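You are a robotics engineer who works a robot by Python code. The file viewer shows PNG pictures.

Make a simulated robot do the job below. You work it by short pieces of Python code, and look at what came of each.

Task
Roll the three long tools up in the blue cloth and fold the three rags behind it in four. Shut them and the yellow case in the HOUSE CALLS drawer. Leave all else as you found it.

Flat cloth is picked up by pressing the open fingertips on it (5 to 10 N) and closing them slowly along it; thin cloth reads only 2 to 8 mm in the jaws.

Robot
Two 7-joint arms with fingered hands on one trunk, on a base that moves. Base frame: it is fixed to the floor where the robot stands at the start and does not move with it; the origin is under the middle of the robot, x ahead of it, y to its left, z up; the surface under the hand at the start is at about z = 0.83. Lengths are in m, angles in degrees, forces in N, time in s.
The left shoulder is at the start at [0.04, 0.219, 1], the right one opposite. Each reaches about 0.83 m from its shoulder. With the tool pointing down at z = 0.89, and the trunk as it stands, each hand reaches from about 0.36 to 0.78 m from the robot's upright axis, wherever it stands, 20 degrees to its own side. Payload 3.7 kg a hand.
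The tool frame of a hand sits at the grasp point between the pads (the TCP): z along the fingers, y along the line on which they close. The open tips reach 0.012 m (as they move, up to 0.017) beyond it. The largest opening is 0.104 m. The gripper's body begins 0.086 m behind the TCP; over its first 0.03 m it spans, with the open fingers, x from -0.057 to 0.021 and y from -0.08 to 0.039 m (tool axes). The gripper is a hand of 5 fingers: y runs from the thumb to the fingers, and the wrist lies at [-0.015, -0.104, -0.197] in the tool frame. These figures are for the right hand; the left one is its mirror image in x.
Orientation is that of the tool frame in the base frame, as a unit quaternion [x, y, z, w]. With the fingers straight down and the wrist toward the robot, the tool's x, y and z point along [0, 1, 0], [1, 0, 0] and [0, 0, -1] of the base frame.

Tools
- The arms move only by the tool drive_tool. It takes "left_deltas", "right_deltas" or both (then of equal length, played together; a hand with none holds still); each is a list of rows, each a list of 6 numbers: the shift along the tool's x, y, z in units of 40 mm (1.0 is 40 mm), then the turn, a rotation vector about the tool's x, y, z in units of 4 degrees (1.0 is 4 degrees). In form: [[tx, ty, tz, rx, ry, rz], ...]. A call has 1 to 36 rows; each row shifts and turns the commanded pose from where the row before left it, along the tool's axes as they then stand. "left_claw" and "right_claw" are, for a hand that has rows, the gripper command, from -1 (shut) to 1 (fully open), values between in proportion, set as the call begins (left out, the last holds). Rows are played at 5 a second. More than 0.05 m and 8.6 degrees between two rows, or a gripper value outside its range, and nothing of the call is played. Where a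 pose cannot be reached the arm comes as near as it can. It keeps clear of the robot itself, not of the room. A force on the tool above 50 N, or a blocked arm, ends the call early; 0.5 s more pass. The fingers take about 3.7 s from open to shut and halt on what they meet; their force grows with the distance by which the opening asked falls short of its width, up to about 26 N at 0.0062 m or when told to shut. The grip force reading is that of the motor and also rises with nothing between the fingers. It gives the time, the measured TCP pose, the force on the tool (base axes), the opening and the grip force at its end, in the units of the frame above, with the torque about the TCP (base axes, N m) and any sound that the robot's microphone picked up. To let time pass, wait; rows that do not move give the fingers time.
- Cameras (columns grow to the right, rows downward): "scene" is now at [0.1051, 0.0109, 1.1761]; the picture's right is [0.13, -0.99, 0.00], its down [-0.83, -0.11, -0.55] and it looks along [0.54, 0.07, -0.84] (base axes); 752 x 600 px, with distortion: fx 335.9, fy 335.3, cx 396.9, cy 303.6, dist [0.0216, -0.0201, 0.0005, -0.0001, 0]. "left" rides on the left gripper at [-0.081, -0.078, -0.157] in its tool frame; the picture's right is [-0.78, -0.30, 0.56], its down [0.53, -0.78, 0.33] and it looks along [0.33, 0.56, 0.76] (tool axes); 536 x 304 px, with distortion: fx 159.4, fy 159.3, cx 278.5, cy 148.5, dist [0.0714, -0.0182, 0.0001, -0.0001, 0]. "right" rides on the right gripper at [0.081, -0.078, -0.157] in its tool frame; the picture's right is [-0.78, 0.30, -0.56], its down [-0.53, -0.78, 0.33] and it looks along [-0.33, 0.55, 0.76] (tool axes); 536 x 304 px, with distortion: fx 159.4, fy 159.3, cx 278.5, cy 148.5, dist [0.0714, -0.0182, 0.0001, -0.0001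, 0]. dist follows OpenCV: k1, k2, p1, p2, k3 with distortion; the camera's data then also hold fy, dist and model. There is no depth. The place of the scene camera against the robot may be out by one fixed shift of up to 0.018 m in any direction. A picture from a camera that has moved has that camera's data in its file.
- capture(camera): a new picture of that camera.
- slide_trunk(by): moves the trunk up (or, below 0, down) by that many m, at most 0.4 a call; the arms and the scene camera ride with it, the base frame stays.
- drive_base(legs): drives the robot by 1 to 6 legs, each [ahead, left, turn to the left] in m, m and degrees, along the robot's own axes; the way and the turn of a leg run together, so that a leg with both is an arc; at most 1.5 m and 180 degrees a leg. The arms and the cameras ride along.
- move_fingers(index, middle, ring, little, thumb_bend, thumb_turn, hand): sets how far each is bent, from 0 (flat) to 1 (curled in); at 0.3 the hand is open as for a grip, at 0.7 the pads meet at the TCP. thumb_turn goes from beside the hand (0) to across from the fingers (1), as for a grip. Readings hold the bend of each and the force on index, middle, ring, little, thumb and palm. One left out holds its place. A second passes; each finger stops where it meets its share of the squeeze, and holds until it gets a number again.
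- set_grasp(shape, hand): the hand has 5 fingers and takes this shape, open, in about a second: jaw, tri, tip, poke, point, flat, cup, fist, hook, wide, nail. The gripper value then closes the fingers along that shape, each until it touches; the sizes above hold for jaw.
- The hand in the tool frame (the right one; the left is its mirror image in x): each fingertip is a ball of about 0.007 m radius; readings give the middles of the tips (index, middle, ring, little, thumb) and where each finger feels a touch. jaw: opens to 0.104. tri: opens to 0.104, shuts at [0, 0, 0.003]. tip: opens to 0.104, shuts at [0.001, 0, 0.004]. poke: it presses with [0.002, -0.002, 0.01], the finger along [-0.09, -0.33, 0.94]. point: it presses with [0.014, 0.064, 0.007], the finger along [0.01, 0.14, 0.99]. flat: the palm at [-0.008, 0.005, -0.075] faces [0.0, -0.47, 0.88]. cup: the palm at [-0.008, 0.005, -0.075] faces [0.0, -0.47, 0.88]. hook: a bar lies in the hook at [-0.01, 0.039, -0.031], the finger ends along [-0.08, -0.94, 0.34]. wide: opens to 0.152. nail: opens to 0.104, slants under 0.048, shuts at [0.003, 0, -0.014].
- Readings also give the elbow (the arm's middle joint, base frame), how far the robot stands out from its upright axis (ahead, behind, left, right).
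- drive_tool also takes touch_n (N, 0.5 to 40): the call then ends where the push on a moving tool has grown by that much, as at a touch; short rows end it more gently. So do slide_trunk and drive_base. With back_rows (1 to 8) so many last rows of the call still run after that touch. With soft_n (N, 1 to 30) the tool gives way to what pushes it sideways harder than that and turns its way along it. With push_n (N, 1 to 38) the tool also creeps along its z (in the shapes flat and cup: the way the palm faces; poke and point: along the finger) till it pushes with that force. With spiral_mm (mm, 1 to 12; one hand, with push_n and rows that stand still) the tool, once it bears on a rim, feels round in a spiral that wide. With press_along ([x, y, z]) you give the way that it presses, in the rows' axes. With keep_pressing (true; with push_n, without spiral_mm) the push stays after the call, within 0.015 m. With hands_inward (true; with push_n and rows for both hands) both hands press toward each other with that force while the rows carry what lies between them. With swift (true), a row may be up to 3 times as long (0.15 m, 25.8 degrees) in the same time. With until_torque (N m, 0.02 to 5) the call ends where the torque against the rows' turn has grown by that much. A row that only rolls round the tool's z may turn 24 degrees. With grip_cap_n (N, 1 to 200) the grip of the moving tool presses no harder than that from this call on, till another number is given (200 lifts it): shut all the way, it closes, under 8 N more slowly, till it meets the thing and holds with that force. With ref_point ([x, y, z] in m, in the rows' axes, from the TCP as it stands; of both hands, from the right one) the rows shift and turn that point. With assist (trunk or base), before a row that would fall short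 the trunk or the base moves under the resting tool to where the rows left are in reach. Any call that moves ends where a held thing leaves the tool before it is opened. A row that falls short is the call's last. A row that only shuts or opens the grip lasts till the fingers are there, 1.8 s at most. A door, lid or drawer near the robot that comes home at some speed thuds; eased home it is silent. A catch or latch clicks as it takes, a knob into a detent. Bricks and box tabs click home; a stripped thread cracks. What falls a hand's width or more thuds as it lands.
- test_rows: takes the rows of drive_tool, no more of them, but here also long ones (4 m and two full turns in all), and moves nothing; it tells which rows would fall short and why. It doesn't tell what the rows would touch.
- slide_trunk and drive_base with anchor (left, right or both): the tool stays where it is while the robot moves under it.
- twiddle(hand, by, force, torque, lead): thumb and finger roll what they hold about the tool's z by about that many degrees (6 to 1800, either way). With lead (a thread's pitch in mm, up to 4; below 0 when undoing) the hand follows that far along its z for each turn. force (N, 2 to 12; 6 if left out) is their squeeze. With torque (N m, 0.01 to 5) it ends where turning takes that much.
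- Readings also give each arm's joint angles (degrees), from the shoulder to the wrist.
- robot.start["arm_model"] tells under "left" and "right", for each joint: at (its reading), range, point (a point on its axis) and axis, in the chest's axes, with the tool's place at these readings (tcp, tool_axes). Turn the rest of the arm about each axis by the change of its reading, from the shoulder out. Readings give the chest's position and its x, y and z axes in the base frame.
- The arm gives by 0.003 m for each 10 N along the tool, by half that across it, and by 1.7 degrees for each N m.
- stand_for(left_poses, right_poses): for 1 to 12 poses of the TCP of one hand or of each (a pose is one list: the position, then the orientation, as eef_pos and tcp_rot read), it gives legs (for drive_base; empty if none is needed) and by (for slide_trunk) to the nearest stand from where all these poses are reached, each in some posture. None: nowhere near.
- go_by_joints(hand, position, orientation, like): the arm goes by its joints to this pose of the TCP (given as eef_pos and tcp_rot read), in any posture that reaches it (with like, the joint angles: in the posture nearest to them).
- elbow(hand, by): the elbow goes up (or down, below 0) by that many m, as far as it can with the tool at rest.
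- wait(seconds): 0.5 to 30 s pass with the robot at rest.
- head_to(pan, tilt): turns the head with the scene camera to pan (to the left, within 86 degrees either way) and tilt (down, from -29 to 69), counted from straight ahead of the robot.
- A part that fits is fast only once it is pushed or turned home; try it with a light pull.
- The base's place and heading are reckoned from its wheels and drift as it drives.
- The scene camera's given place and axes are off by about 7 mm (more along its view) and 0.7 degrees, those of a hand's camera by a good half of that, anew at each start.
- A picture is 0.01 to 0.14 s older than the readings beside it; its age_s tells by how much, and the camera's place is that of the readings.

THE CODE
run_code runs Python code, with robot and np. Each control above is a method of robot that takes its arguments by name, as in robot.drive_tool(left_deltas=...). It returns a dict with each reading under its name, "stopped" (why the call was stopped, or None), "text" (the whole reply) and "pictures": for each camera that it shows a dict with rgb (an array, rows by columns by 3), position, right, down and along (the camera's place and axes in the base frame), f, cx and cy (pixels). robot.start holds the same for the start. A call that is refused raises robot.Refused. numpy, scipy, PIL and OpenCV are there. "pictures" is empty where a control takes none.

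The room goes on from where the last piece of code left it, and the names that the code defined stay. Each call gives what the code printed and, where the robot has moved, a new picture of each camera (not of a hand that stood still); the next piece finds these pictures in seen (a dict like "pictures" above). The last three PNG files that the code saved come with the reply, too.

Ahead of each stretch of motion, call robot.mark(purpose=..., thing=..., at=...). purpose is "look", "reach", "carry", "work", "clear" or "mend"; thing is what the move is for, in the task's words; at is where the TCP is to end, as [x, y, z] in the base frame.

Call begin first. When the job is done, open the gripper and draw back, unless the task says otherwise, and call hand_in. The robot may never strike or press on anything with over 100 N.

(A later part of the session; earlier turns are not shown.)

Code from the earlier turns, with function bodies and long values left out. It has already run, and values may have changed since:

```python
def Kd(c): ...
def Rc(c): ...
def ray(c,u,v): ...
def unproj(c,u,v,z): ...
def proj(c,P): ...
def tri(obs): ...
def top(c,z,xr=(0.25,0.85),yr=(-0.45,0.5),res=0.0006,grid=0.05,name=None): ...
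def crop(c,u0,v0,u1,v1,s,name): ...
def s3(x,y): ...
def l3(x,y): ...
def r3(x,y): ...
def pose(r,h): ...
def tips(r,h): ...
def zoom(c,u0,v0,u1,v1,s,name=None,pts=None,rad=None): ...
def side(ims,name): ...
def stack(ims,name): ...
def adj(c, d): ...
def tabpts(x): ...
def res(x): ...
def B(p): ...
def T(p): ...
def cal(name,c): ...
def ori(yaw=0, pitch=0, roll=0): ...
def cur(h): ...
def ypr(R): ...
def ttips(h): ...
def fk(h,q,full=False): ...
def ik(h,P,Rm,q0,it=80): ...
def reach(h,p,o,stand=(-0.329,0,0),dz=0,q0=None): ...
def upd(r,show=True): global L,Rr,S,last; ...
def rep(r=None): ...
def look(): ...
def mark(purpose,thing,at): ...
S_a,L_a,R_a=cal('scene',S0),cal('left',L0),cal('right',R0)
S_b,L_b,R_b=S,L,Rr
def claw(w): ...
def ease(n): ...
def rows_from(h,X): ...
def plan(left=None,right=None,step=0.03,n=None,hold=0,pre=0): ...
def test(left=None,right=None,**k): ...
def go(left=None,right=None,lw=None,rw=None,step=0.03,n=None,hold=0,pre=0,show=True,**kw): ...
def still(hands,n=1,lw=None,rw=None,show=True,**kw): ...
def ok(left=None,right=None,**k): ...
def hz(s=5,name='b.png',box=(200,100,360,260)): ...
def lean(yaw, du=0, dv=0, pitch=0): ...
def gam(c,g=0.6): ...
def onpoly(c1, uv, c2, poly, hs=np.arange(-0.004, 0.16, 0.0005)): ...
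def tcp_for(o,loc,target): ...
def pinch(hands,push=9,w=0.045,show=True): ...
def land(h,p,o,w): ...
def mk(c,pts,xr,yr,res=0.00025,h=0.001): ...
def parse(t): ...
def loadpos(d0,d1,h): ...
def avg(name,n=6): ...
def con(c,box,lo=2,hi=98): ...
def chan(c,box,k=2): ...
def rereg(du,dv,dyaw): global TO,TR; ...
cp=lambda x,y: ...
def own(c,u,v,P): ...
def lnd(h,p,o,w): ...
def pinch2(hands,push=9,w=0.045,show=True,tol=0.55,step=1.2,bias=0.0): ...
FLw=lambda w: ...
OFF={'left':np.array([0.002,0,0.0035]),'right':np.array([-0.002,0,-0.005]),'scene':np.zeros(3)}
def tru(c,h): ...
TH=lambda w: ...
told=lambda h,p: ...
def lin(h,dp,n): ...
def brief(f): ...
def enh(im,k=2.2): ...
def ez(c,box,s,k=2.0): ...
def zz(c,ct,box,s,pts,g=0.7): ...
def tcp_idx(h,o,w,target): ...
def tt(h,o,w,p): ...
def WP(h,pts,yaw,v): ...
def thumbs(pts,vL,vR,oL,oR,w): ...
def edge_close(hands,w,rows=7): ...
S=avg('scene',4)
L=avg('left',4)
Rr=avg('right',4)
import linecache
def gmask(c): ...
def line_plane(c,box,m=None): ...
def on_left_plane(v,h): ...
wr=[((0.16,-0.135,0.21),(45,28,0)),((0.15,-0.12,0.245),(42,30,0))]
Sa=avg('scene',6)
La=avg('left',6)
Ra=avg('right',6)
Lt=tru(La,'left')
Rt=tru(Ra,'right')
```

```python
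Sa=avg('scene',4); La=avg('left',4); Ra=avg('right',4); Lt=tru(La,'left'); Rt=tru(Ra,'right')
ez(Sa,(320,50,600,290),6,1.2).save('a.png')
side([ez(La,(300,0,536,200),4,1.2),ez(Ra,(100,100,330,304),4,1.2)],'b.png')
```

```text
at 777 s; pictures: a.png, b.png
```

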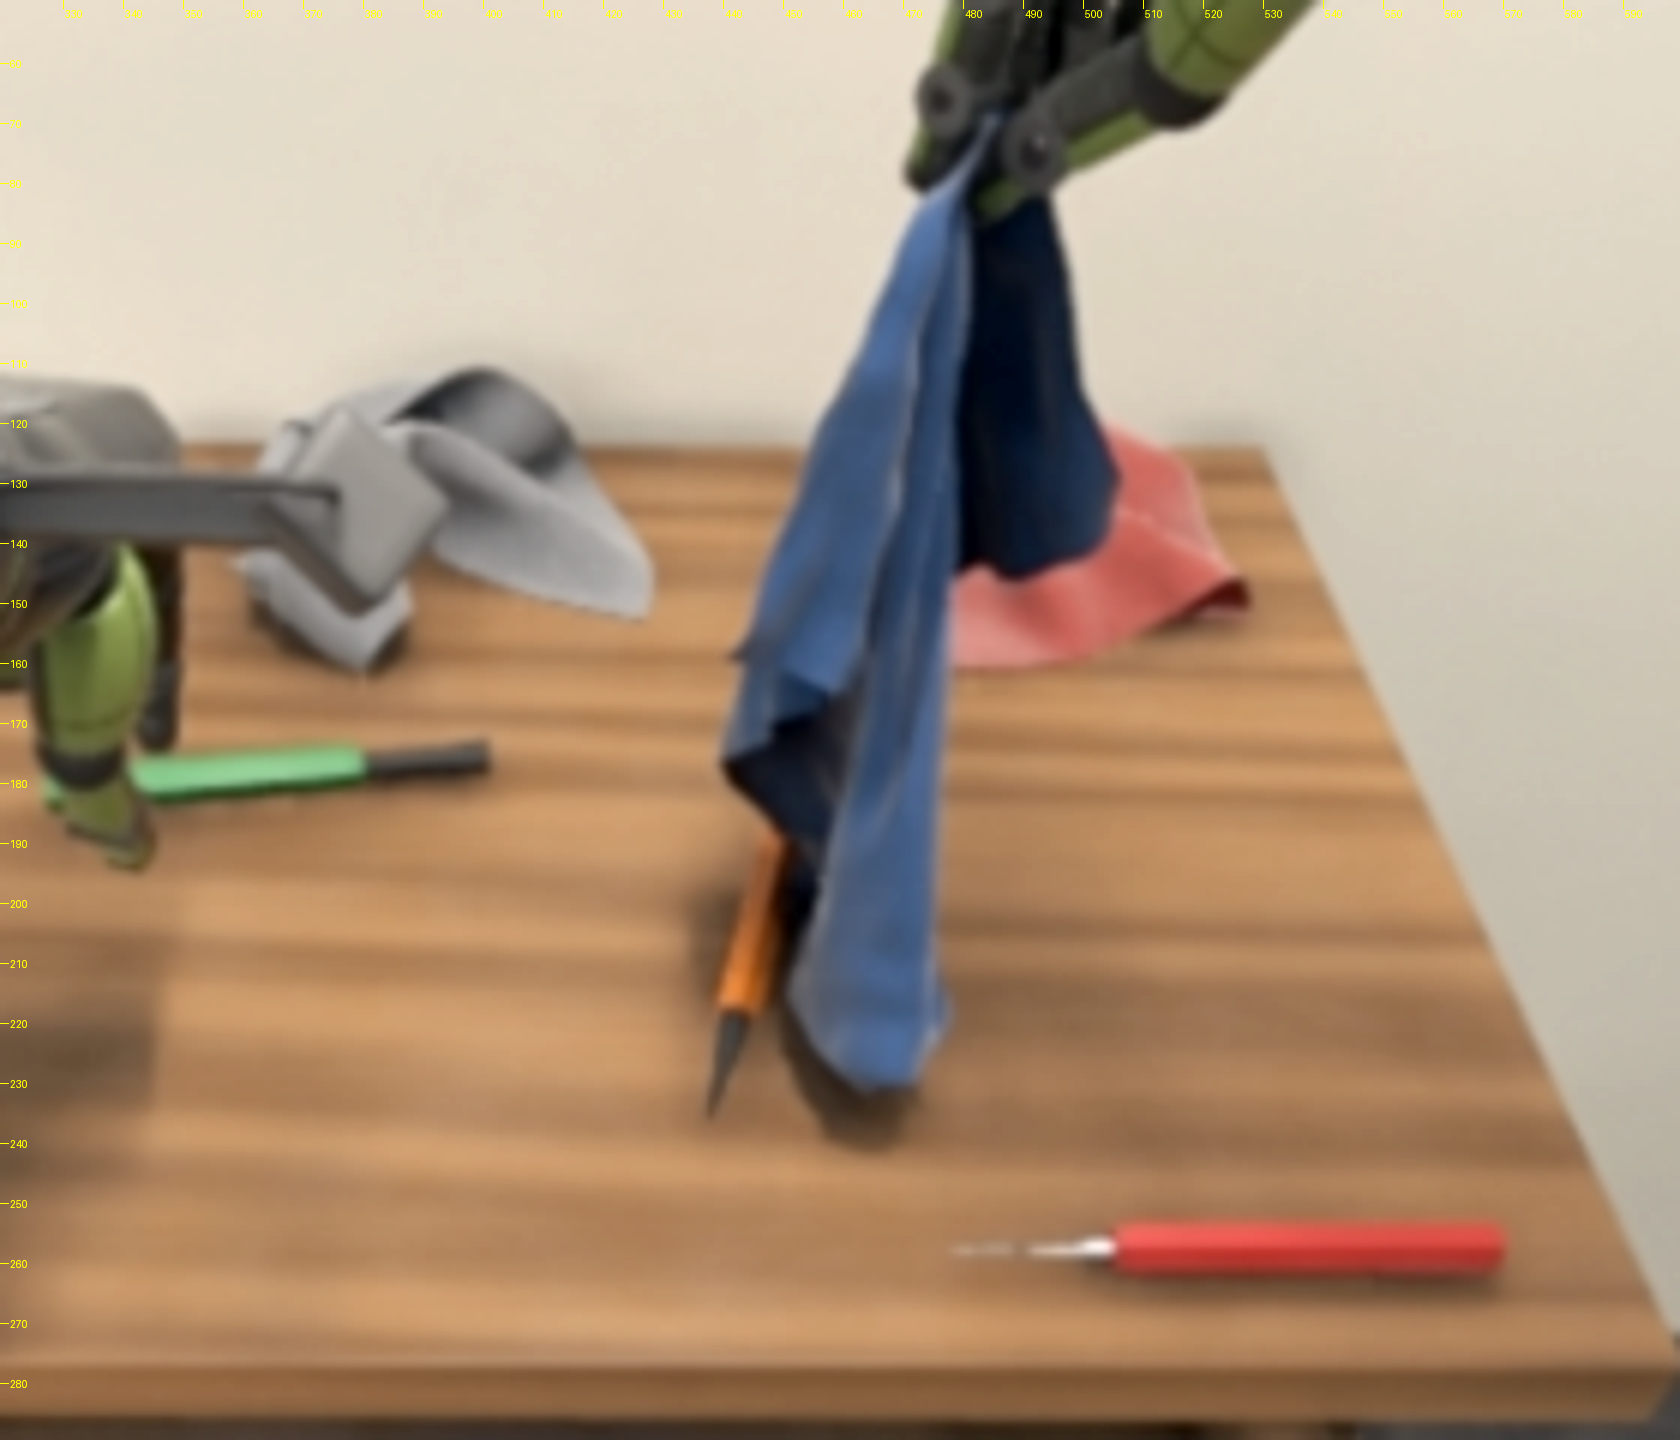

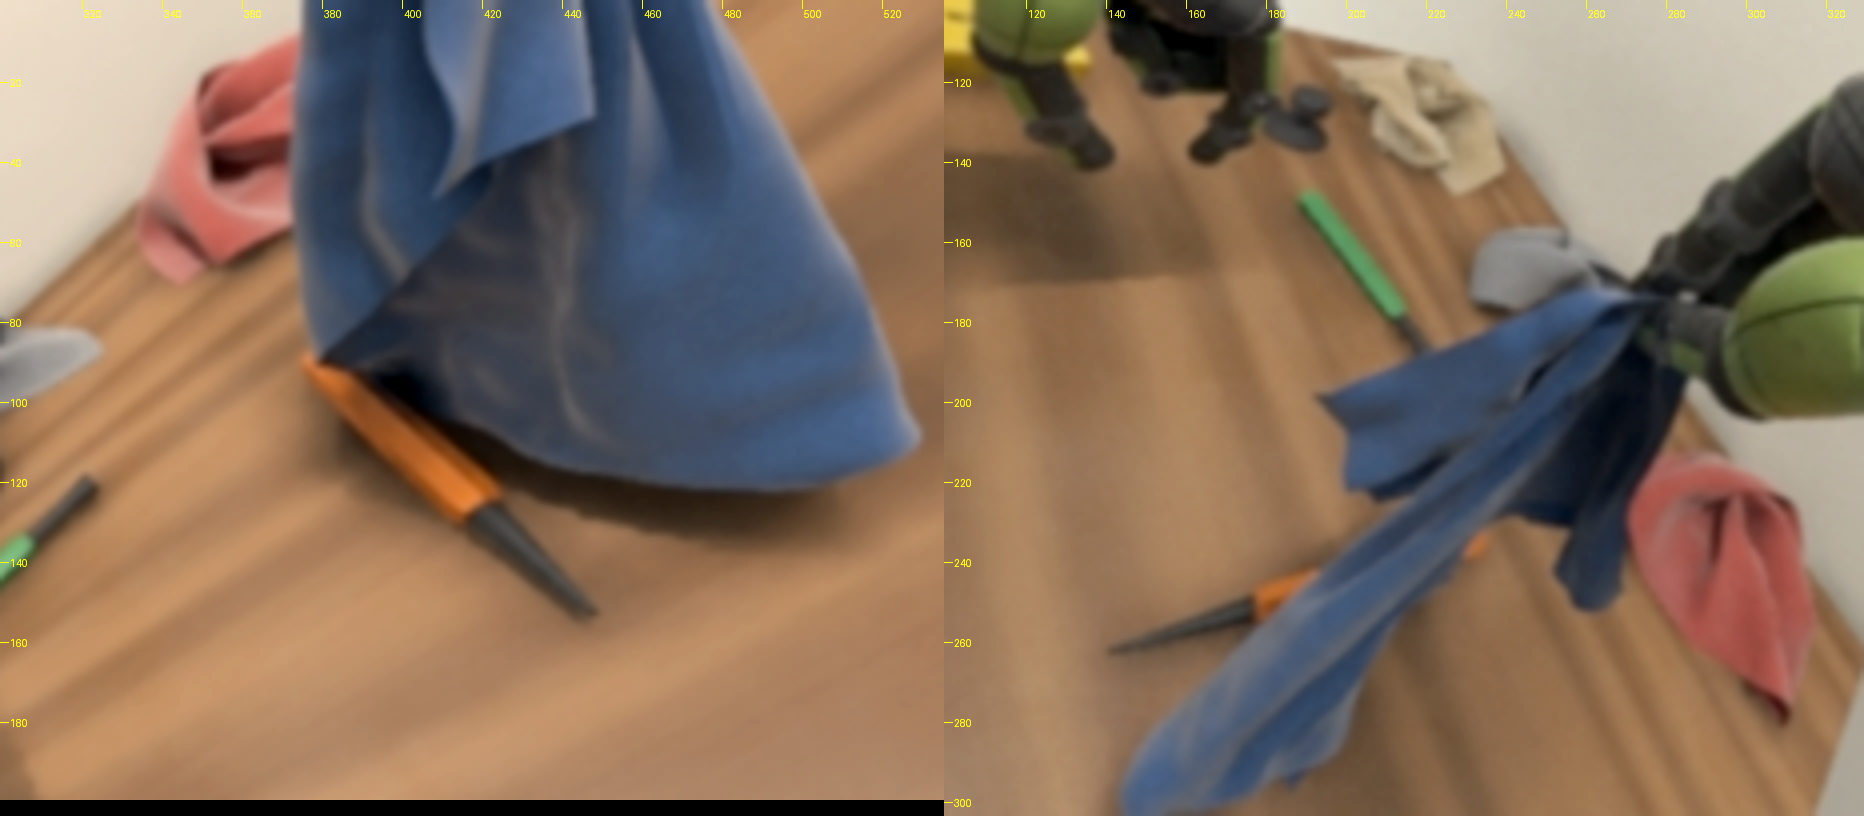

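```python
import re
keys=sorted([k for k in linecache.cache if re.fullmatch(r'code\d+',k)],key=lambda k:int(k[4:]))
print(len(keys), keys[-1])
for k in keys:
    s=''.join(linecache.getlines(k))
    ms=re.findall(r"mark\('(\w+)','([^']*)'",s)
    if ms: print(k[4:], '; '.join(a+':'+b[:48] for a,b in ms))
```

```text
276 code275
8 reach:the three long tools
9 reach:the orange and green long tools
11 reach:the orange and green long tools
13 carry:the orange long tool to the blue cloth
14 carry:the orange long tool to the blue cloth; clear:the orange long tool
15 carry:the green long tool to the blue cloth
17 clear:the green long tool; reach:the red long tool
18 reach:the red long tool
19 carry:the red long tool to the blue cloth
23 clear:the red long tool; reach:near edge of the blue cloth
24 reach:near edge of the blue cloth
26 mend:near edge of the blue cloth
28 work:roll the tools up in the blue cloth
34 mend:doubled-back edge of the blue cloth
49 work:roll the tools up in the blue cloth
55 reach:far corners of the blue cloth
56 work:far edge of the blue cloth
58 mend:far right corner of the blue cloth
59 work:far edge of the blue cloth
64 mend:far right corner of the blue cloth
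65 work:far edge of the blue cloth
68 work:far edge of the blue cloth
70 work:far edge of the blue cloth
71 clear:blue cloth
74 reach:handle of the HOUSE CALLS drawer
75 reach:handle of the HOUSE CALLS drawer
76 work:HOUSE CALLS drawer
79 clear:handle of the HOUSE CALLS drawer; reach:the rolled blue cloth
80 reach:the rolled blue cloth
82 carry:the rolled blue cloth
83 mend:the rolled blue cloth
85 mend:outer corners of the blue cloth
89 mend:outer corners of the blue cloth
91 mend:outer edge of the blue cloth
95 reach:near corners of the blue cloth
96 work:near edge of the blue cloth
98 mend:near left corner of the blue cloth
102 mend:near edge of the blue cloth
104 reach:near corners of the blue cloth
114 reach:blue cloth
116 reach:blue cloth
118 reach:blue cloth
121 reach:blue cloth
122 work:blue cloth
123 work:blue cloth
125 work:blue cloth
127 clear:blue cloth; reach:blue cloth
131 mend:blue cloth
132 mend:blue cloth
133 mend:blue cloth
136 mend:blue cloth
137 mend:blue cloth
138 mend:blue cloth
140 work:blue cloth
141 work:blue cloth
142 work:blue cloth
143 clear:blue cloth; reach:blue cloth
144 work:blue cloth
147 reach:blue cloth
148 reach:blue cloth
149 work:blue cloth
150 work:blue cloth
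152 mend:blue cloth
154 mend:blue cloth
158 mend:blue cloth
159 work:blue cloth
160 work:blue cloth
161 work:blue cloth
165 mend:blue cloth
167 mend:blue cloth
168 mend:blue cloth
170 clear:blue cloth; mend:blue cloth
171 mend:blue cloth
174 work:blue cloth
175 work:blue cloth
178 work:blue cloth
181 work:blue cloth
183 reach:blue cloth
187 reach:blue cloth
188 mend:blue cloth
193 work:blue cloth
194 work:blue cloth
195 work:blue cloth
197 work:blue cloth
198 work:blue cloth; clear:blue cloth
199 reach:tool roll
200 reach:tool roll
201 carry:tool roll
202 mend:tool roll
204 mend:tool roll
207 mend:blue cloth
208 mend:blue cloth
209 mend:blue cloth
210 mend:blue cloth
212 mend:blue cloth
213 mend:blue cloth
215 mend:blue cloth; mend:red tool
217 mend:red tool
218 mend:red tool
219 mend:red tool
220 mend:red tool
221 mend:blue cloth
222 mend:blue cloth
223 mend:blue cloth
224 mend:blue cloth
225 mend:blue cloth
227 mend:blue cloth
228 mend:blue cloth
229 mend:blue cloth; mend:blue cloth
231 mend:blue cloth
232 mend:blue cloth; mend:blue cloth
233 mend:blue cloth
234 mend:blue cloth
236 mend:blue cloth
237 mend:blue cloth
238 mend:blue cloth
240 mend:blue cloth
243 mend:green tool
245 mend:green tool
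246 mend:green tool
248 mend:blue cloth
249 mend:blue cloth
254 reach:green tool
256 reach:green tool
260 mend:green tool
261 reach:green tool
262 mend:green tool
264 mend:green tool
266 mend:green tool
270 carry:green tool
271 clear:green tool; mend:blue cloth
at 777 s; pictures: none, as the robot has not moved
```

```python
for nm,obs in dict(P1=[(Sa,440,158.5),(Lt,408,48),(Rt,193,199)],P2=[(Sa,456,165),(Lt,447,28),(Rt,202,222)],BR=[(Sa,438.5,176),(Lt,380,89),(Rt,207,224)],AR=[(Sa,465,231),(Lt,528,108),(Rt,146,298)],AR2=[(Sa,476,218),(Lt,528,108)],AR3=[(Sa,470,230),(Lt,528,108)],AL=[(Sa,487,146),(Rt,260,251)],AL2=[(Sa,505,133),(Rt,262,251)],AL3=[(Sa,487,146),(Rt,255,232)]).items():
    print(nm,tri(obs))
print(ttips('right')+OFF['right'])
side([ez(La,(360,0,536,160),6,1.6),ez(Sa,(430,55,520,240),6,1.6)],'a.png')
enh(zoom(gam(Ra,0.55),130,160,300,304,9),1.5).save('b.png')
print('orange',unproj(Sa,436,236,0.005),unproj(Sa,441.5,217,0.007),unproj(Lt,376,88,0.007),'red',unproj(Sa,477,257.5,0.006),unproj(Sa,570,257,0.006),'green',unproj(Sa,326,181,0.005),unproj(Sa,399,176,0.005))
```

```text
P1 (array([ 0.1058, -0.0713,  0.1475]), [0.0008, 0.0006, 0.0003])
P2 (array([ 0.1093, -0.0991,  0.1363]), [0.0013, 0.001, 0.001])
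BR (array([ 0.1621, -0.0828,  0.0761]), [0.0042, 0.0041, 0.0077])
AR (array([ 0.0736, -0.1268,  0.0404]), [0.0046, 0.0042, 0.0022])
AR2 (array([ 0.076 , -0.1338,  0.0524]), [0.0093, 0.0093])
AR3 (array([ 0.077 , -0.1351,  0.0349]), [0.0008, 0.0008])
AL (array([ 0.1835, -0.1657,  0.1203]), [0.0059, 0.0059])
AL2 (array([ 0.1363, -0.1687,  0.1705]), [0.0003, 0.0003])
AL3 (array([ 0.1666, -0.1503,  0.1379]), [0.0057, 0.0057])
[[ 0.1482 -0.1121  0.2382]
 [ 0.1583 -0.1275  0.2369]
 [ 0.1614 -0.143   0.2388]
 [ 0.1746 -0.1548  0.2511]
 [ 0.1469 -0.122   0.2368]]
orange [ 0.0928 -0.0804  0.005 ] [ 0.1423 -0.0942  0.007 ] [ 0.2475 -0.1203  0.007 ] red [ 0.0391 -0.147   0.006 ] [ 0.0408 -0.308   0.006 ] green [0.2551 0.1373 0.005 ] [ 0.2745 -0.0149  0.005 ]
at 777 s; pictures: a.png, b.png
```

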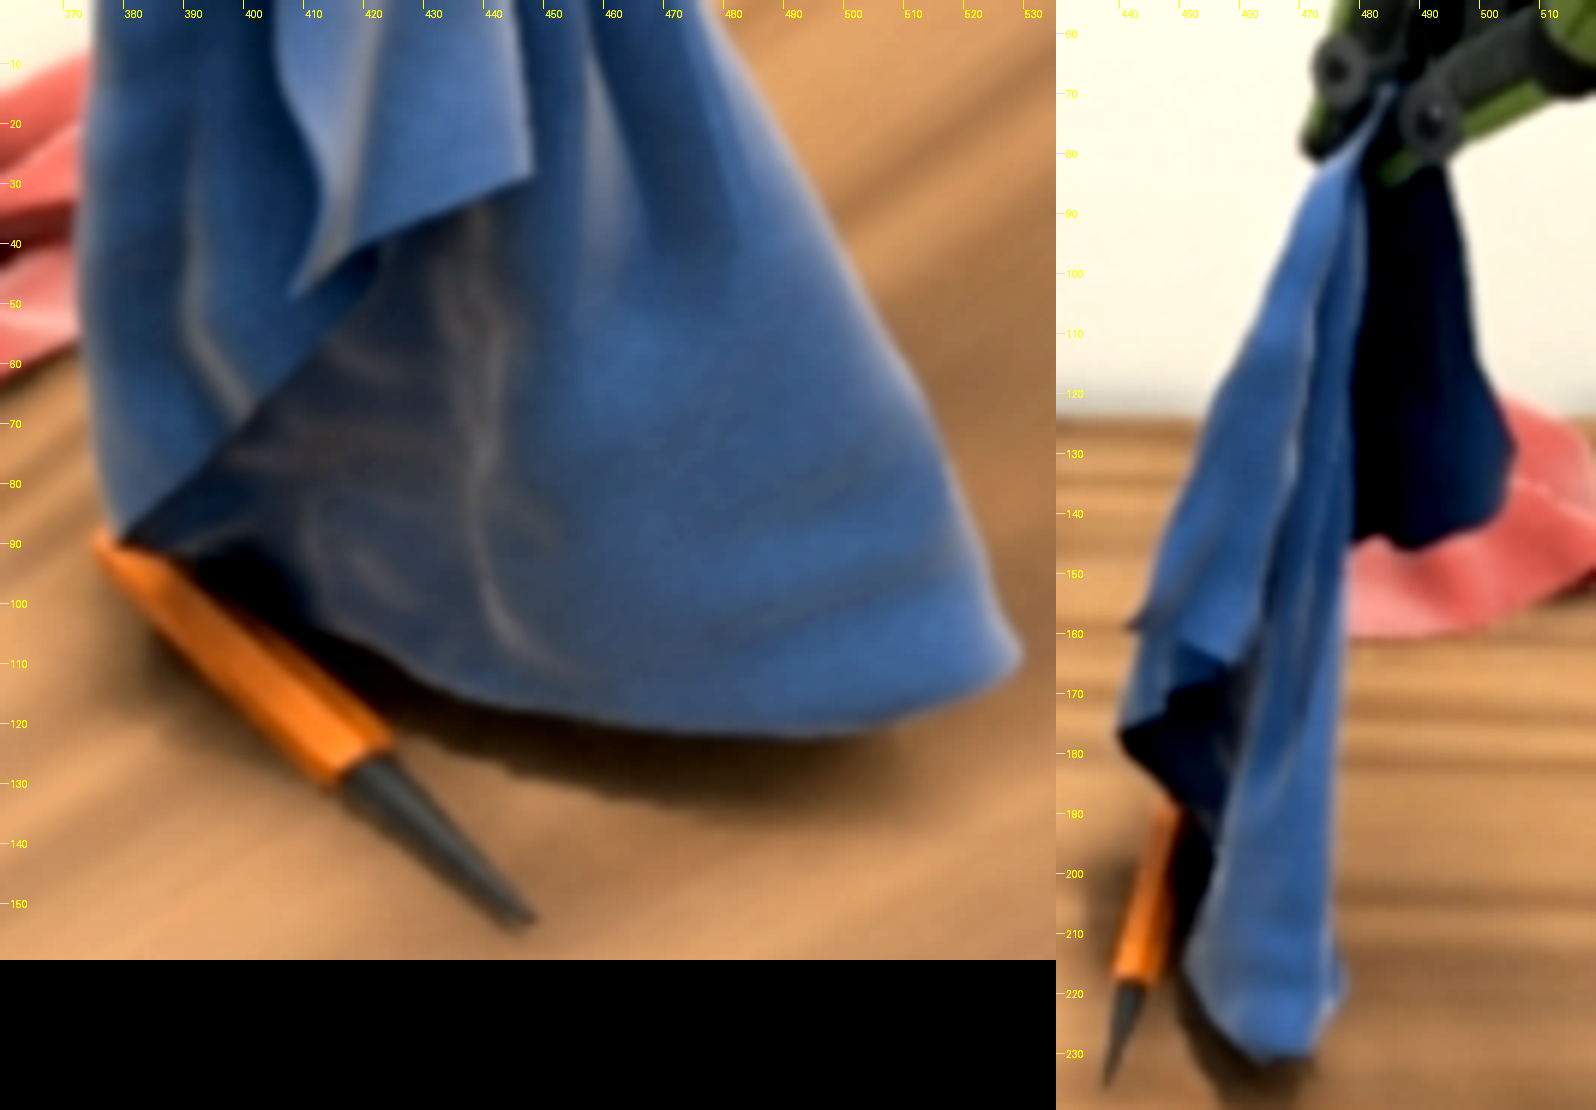

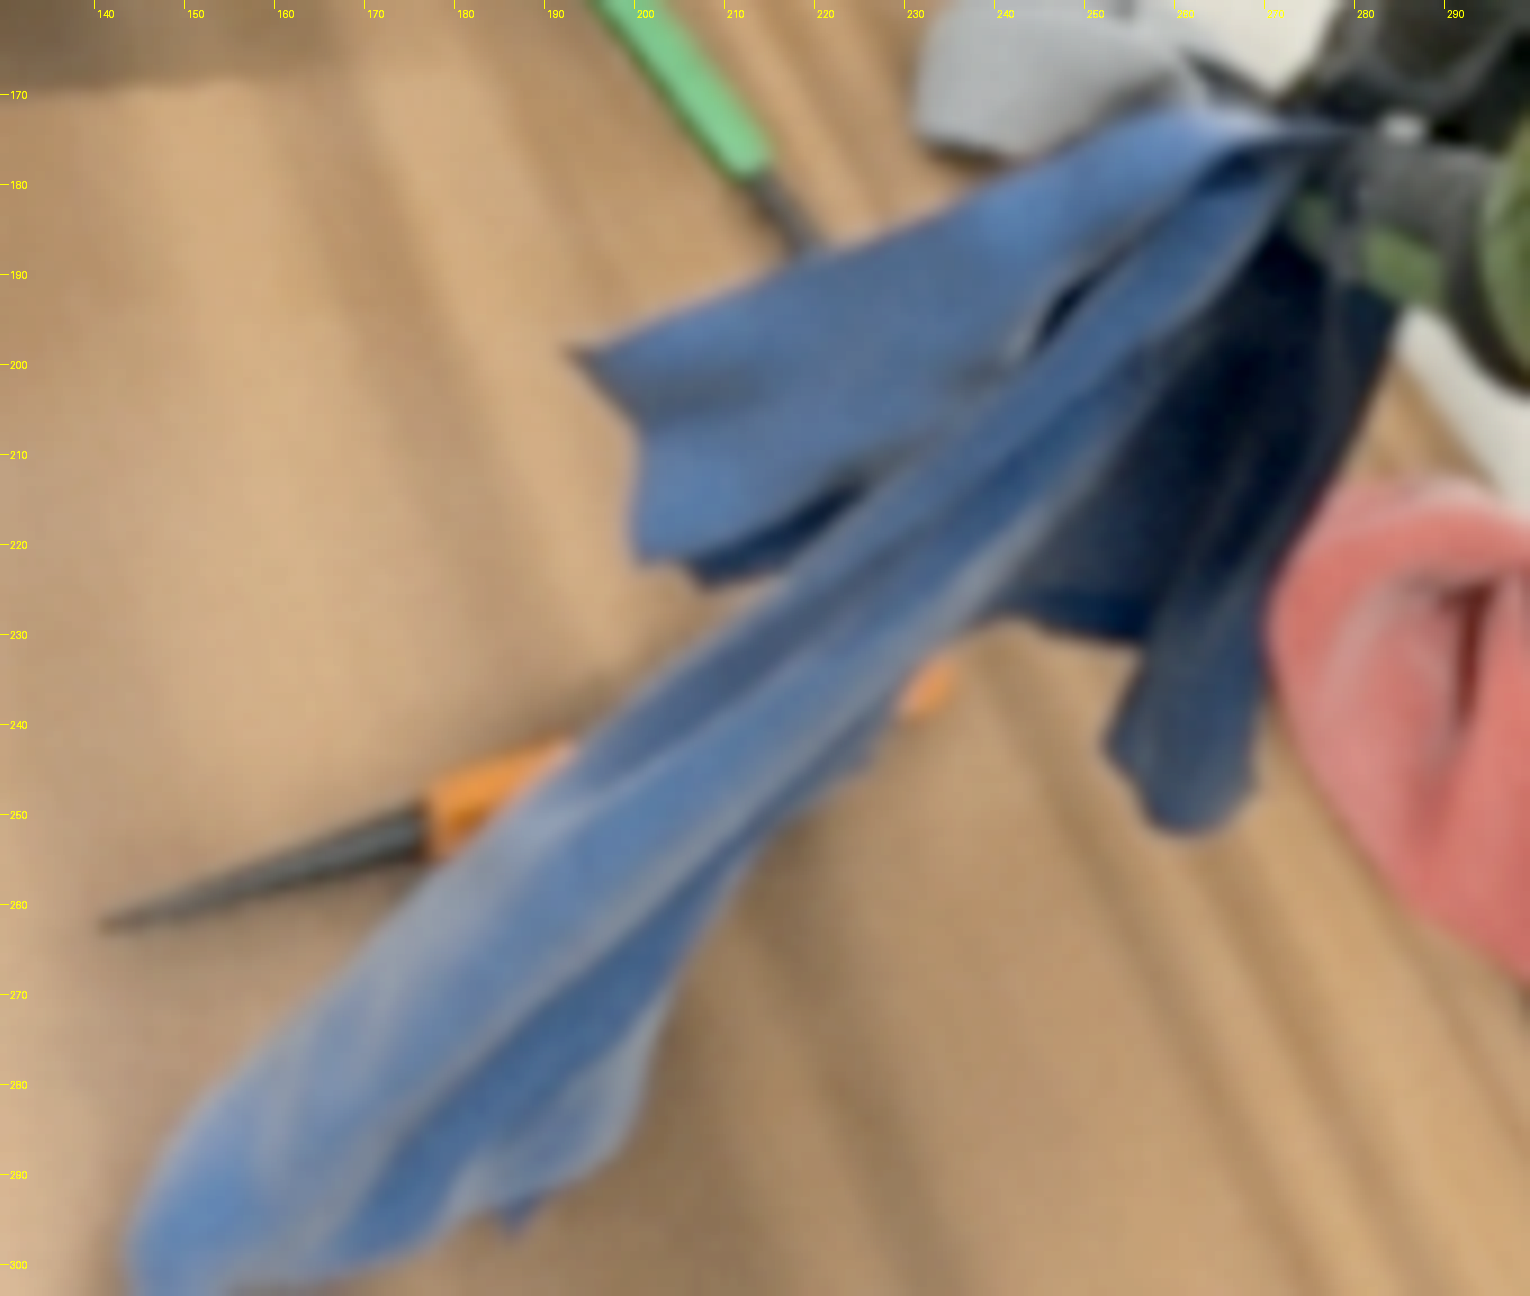

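```python
top(S_a,0.002,(-0.02,0.52),(-0.36,0.36),res=0.0005,grid=0.05,name='a.png')
top(S_b,0.002,(0.0,0.36),(-0.2,0.2),res=0.0004,grid=0.025,name='b.png')
```

```text
at 777 s; pictures: a.png, b.png
```

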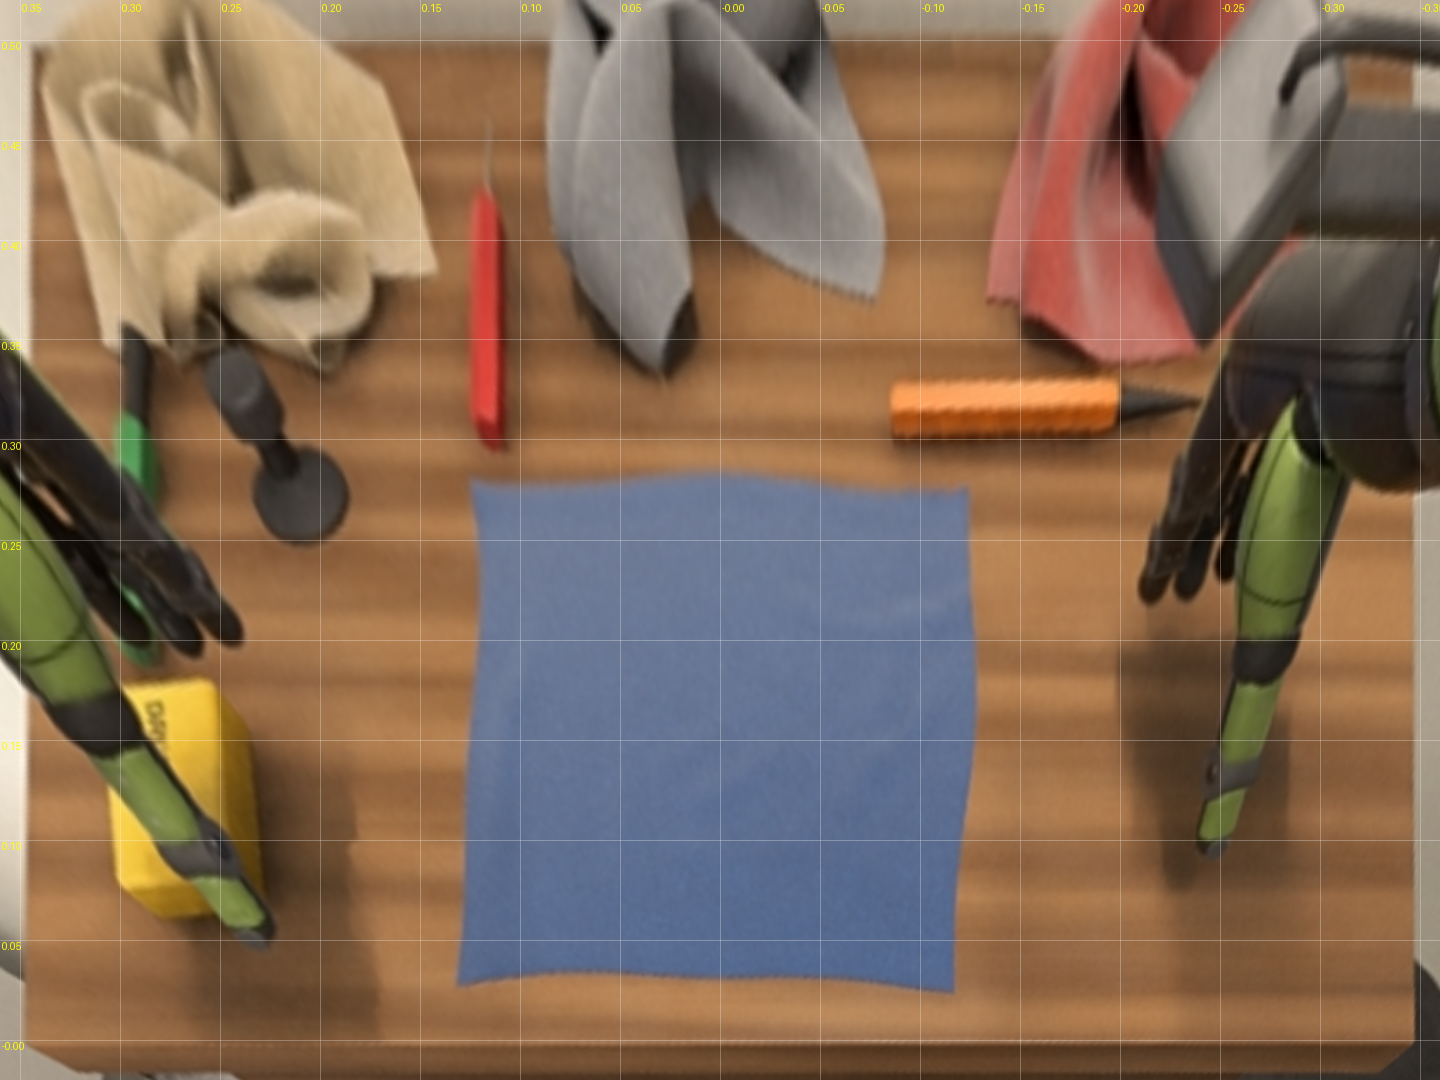

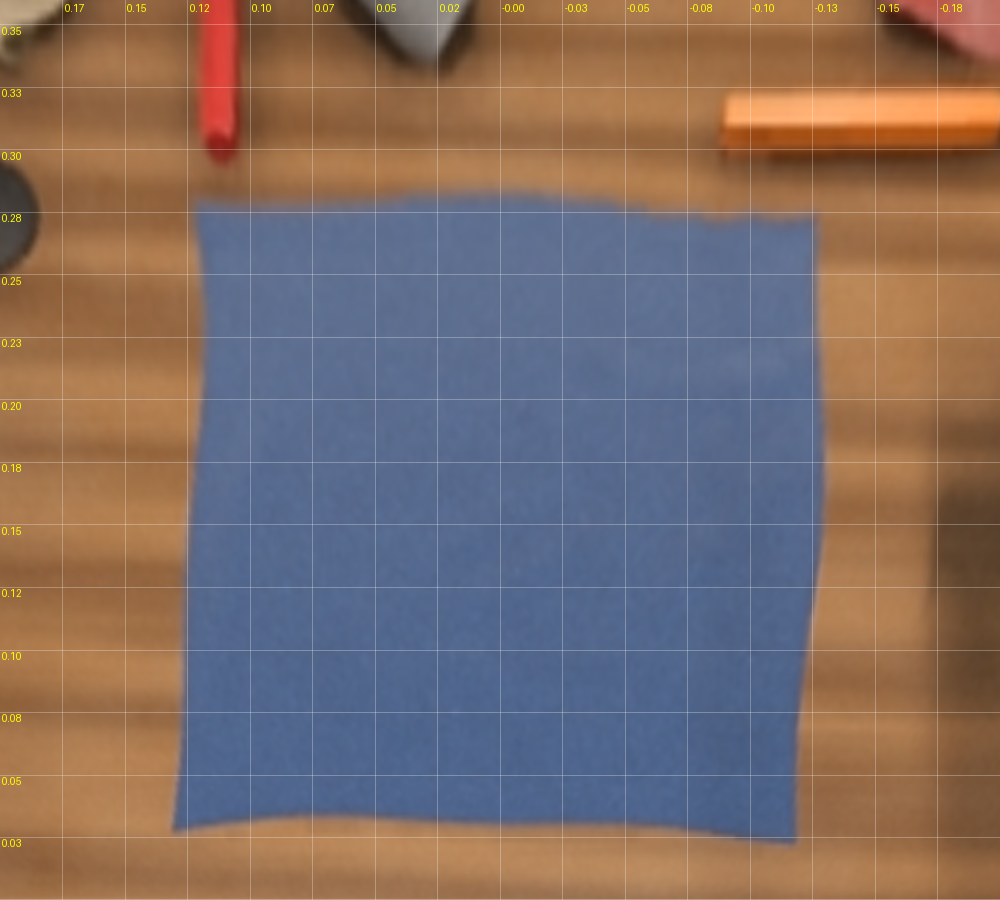

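```python
for o in [(0,0,-70),(0,15,-70),(10,10,-60),(0,15,-55),(15,0,-70)]:
    R_=ori(*o); print(o,'y',R_.apply([0,1,0]).round(2),'z',R_.apply([0,0,1]).round(2),'x',R_.apply([1,0,0]).round(2))
    wl=[((0.11,0.04,0.14),(o[0]/2,15,o[2]/2)),(told('left',(0.105,-0.035,0.165)),o),(told('left',(0.113,-0.082,0.152)),o)]
    print(robot.test_rows(**plan(wl,None))['text'][:300])
```

```text
(0, 0, -70) y [1. 0. 0.] z [ 0.   -0.94 -0.34] x [ 0.    0.34 -0.94]
every row is in reach
left fingertips at the last pose, as now bent (base frame): [[0.45, -0.058, 0.977], [0.437, -0.004, 0.987], [0.436, 0.01, 0.974], [0.437, 0.02, 0.966], [0.414, -0.051, 0.978]]
(0, 15, -70) y [0.97 0.24 0.09] z [ 0.26 -0.91 -0.33] x [ 0.    0.34 -0.94]
every row is in reach
left fingertips at the last pose, as now bent (base frame): [[0.451, -0.053, 0.979], [0.425, -0.005, 0.987], [0.422, 0.008, 0.973], [0.421, 0.019, 0.965], [0.414, -0.055, 0.976]]
(10, 10, -60) y [0.94 0.32 0.09] z [ 0.32 -0.81 -0.49] x [-0.09  0.49 -0.87]
every row is in reach
left fingertips at the last pose, as now bent (base frame): [[0.452, -0.051, 0.978], [0.421, -0.007, 0.994], [0.416, 0.007, 0.983], [0.414, 0.019, 0.977], [0.415, -0.056, 0.975]]
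(0, 15, -55) y [0.97 0.21 0.15] z [ 0.26 -0.79 -0.55] x [-0.    0.57 -0.82]
every row is in reach
left fingertips at the last pose, as now bent (base frame): [[0.451, -0.053, 0.979], [0.424, -0.008, 0.997], [0.422, 0.008, 0.987], [0.421, 0.02, 0.982], [0.415, -0.054, 0.974]]
(15, 0, -70) y [0.97 0.26 0.  ] z [ 0.24 -0.91 -0.34] x [-0.09  0.33 -0.94]
every row is in reach
left fingertips at the last pose, as now bent (base frame): [[0.451, -0.053, 0.977], [0.424, -0.005, 0.987], [0.42, 0.008, 0.974], [0.418, 0.019, 0.966], [0.414, -0.055, 0.978]]
at 777 s; pictures: scene
```

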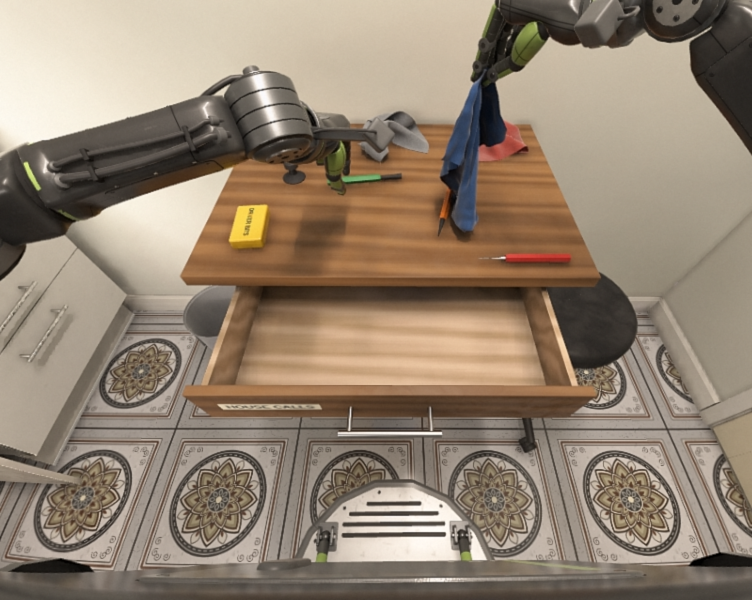

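```python
o=(0,5,-65)
mark('mend','blue cloth',told('left',(0.112,-0.082,0.152)))
upd(robot.set_grasp(shape='jaw',hand='left'),False)
wl=[((0.112,0.035,0.145),(-4,10,-32)),(told('left',(0.107,-0.035,0.170)),o)]
go(left=wl,lw=0.042,grip_cap_n=200,step=0.035)
look()
ez(S,(380,55,520,240),7,1.4).save('a.png')
side([ez(L,(200,40,400,240),5,1.4),ez(Rr,(130,130,300,304),5,1.4)],'b.png')
```

```text
t781.0 L [ 0.1049 -0.0349  0.1671] [  0.2   5.1 -65.3] F [-0.2  0.9  0.1] w 0.0418 g 0.1 ff [0.0, 0.1, 0.1, 0.1, 0.0, 0.0] q [ 66  33 -61 101  48 -38  97]
 t781.0 R [ 0.1502 -0.1199  0.2449] [42.2 30.5  0.3] F [-0.2 -0.2 -0.1] w 0.0 g 26.0 ff [0.0, 0.1, 0.0, 0.0, 0.0, 0.1] q [ 81  42 -56  89  81 -50   1]
   left joints allow a turn about the tool's z of : [140.0, -150.0]
at 781 s; pictures: scene, left, a.png, b.png
```

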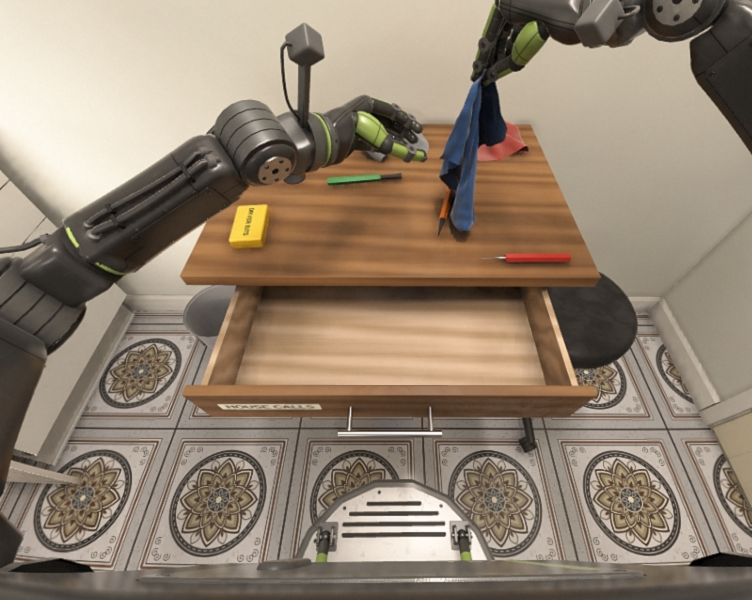

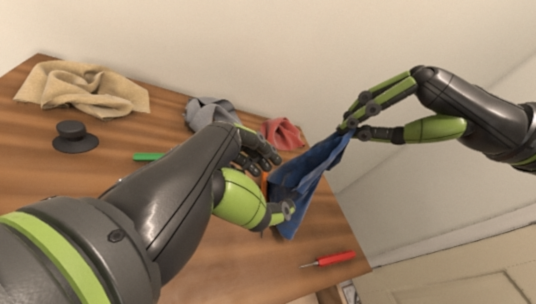

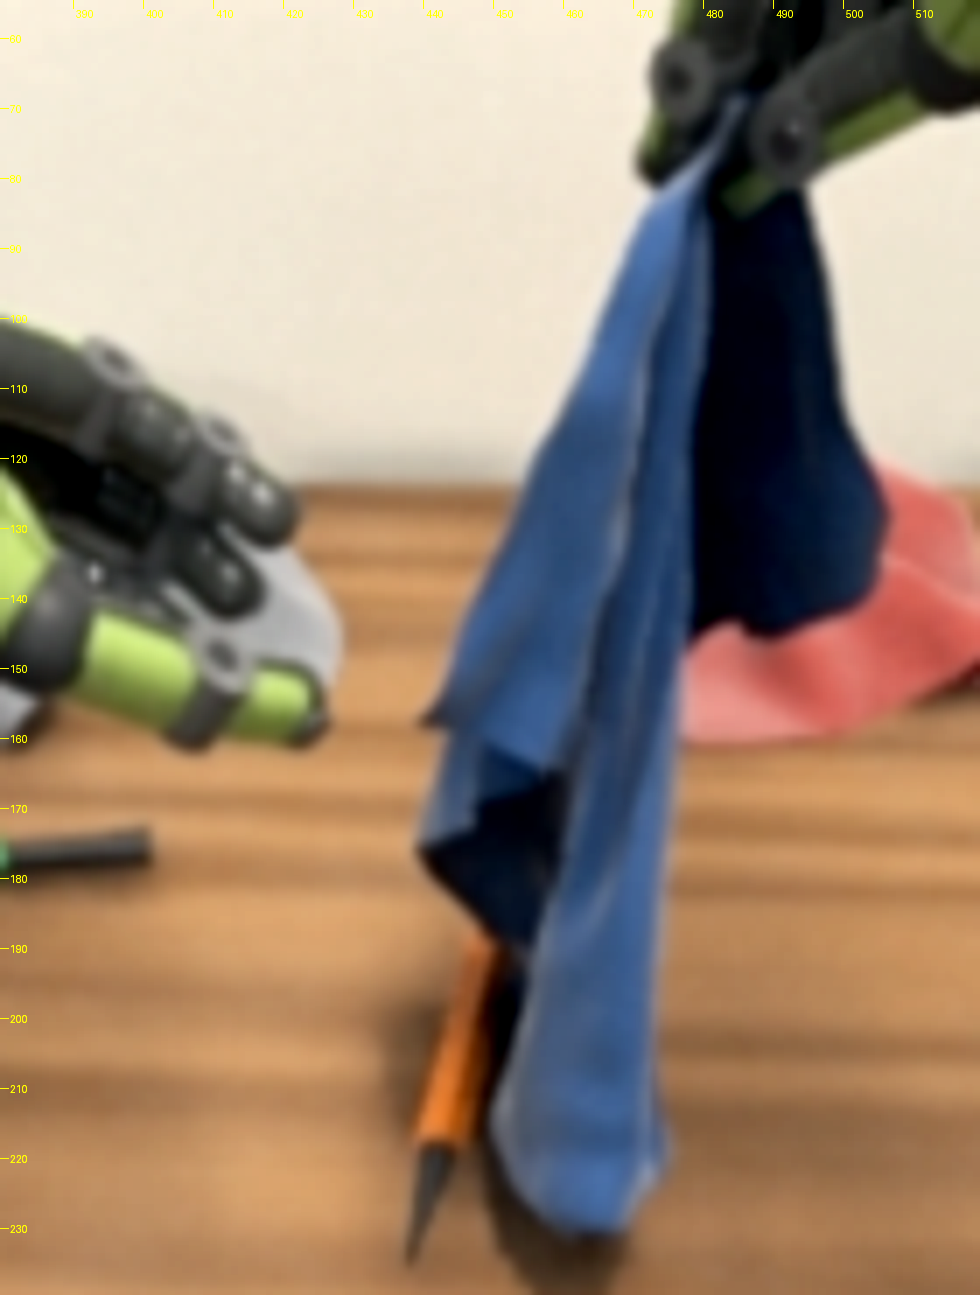

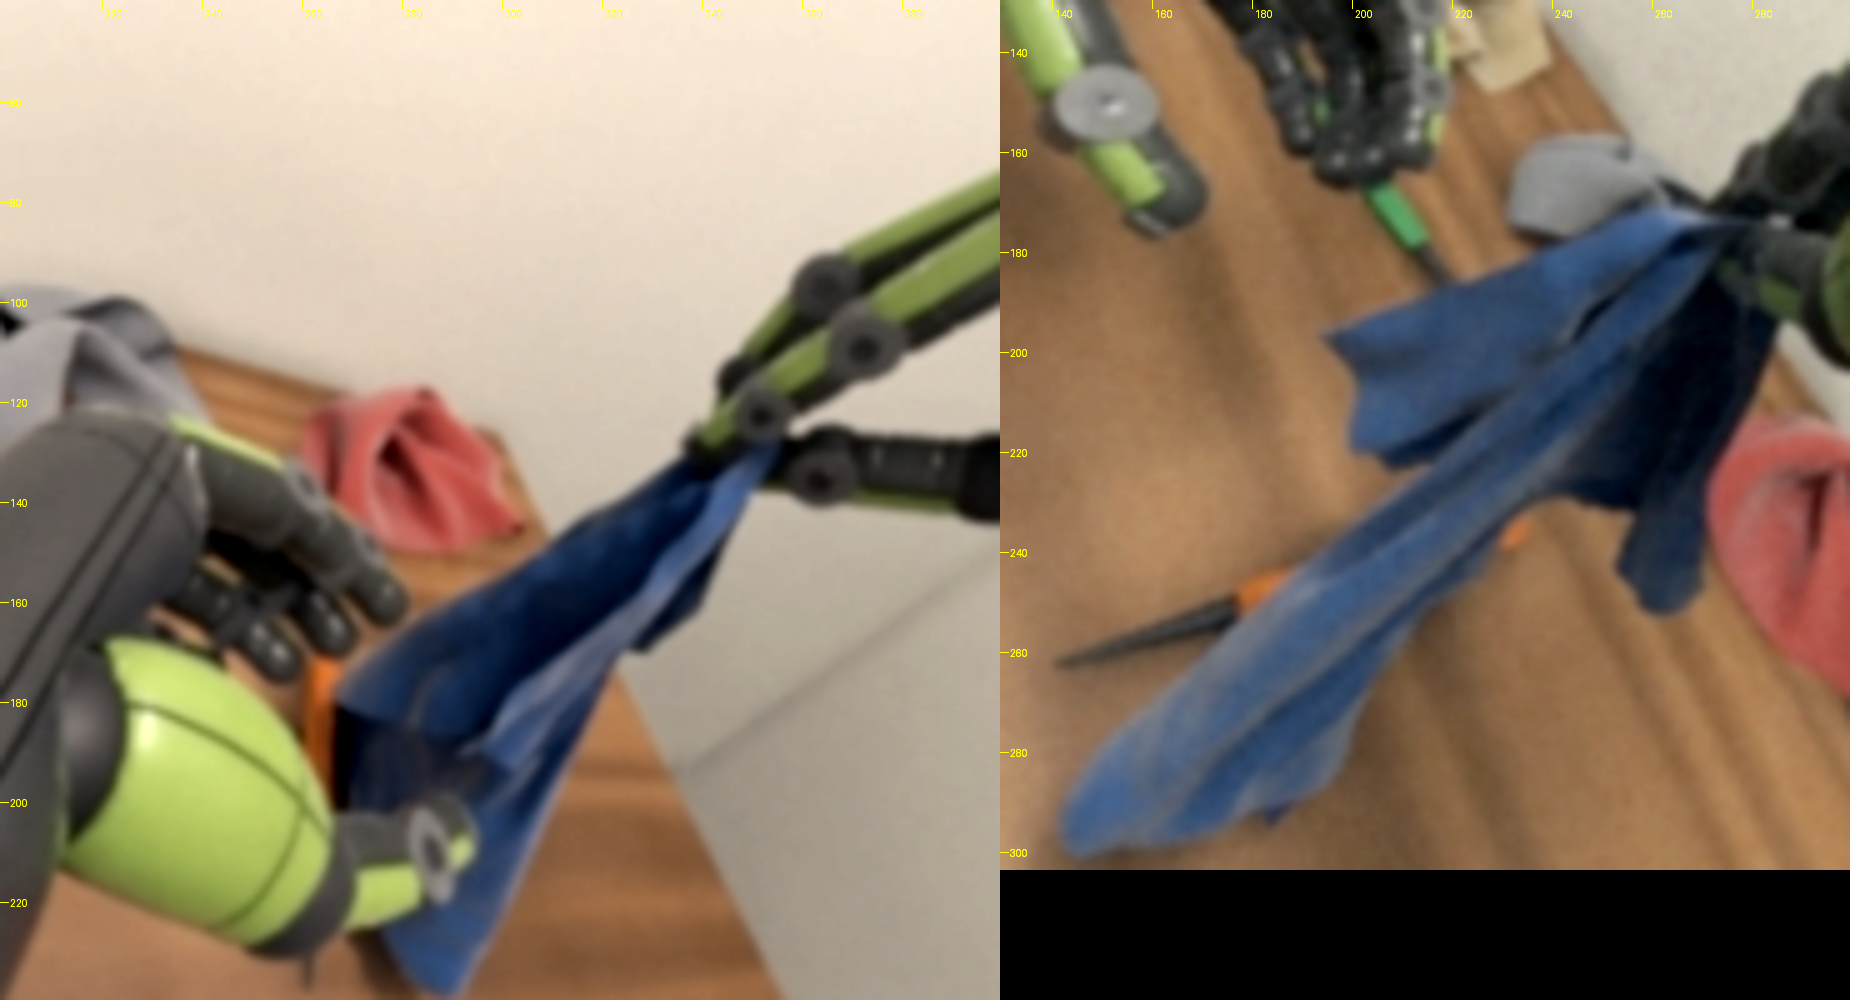

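```python
P1,e=tri([(S,439.5,157.5),(tru(L,'left'),293,190),(tru(Rr,'right'),194,196.5)]); print(P1,e)
R_=ori(*o); tgt=P1-R_.apply([0.014,-0.002,-0.012]); print(tgt)
go(left=[(told('left',tgt),o)],step=0.015,lw=0.034)
look()
side([ez(S,(400,100,490,200),7,1.4),ez(L,(230,120,340,230),6,1.4),ez(Rr,(150,150,260,250),5,1.4)],'b.png')
```

```text
[ 0.1064 -0.0705  0.1504] [0.0014, 0.0014, 0.0009]
[ 0.1095 -0.087   0.1581]
 t782.5 L [ 0.1072 -0.0872  0.154 ] [ -0.2   4.9 -64.7] F [-0.2  1.1  0.1] w 0.0335 g 0.0 ff [0.1, 0.1, 0.0, 0.0, 0.1, 0.1] q [ 65  24 -63  97  41 -40 100]
 t782.5 R [ 0.1502 -0.1201  0.2447] [42.2 30.5  0.3] F [-0.  -0.3 -0.1] w 0.0 g 26.2 ff [0.1, 0.0, 0.0, 0.0, 0.0, 0.0] q [ 81  42 -56  90  81 -50   1]
   left joints allow a turn about the tool's z of : [130.0, -140.0]
at 782 s; pictures: scene, left, b.png
```

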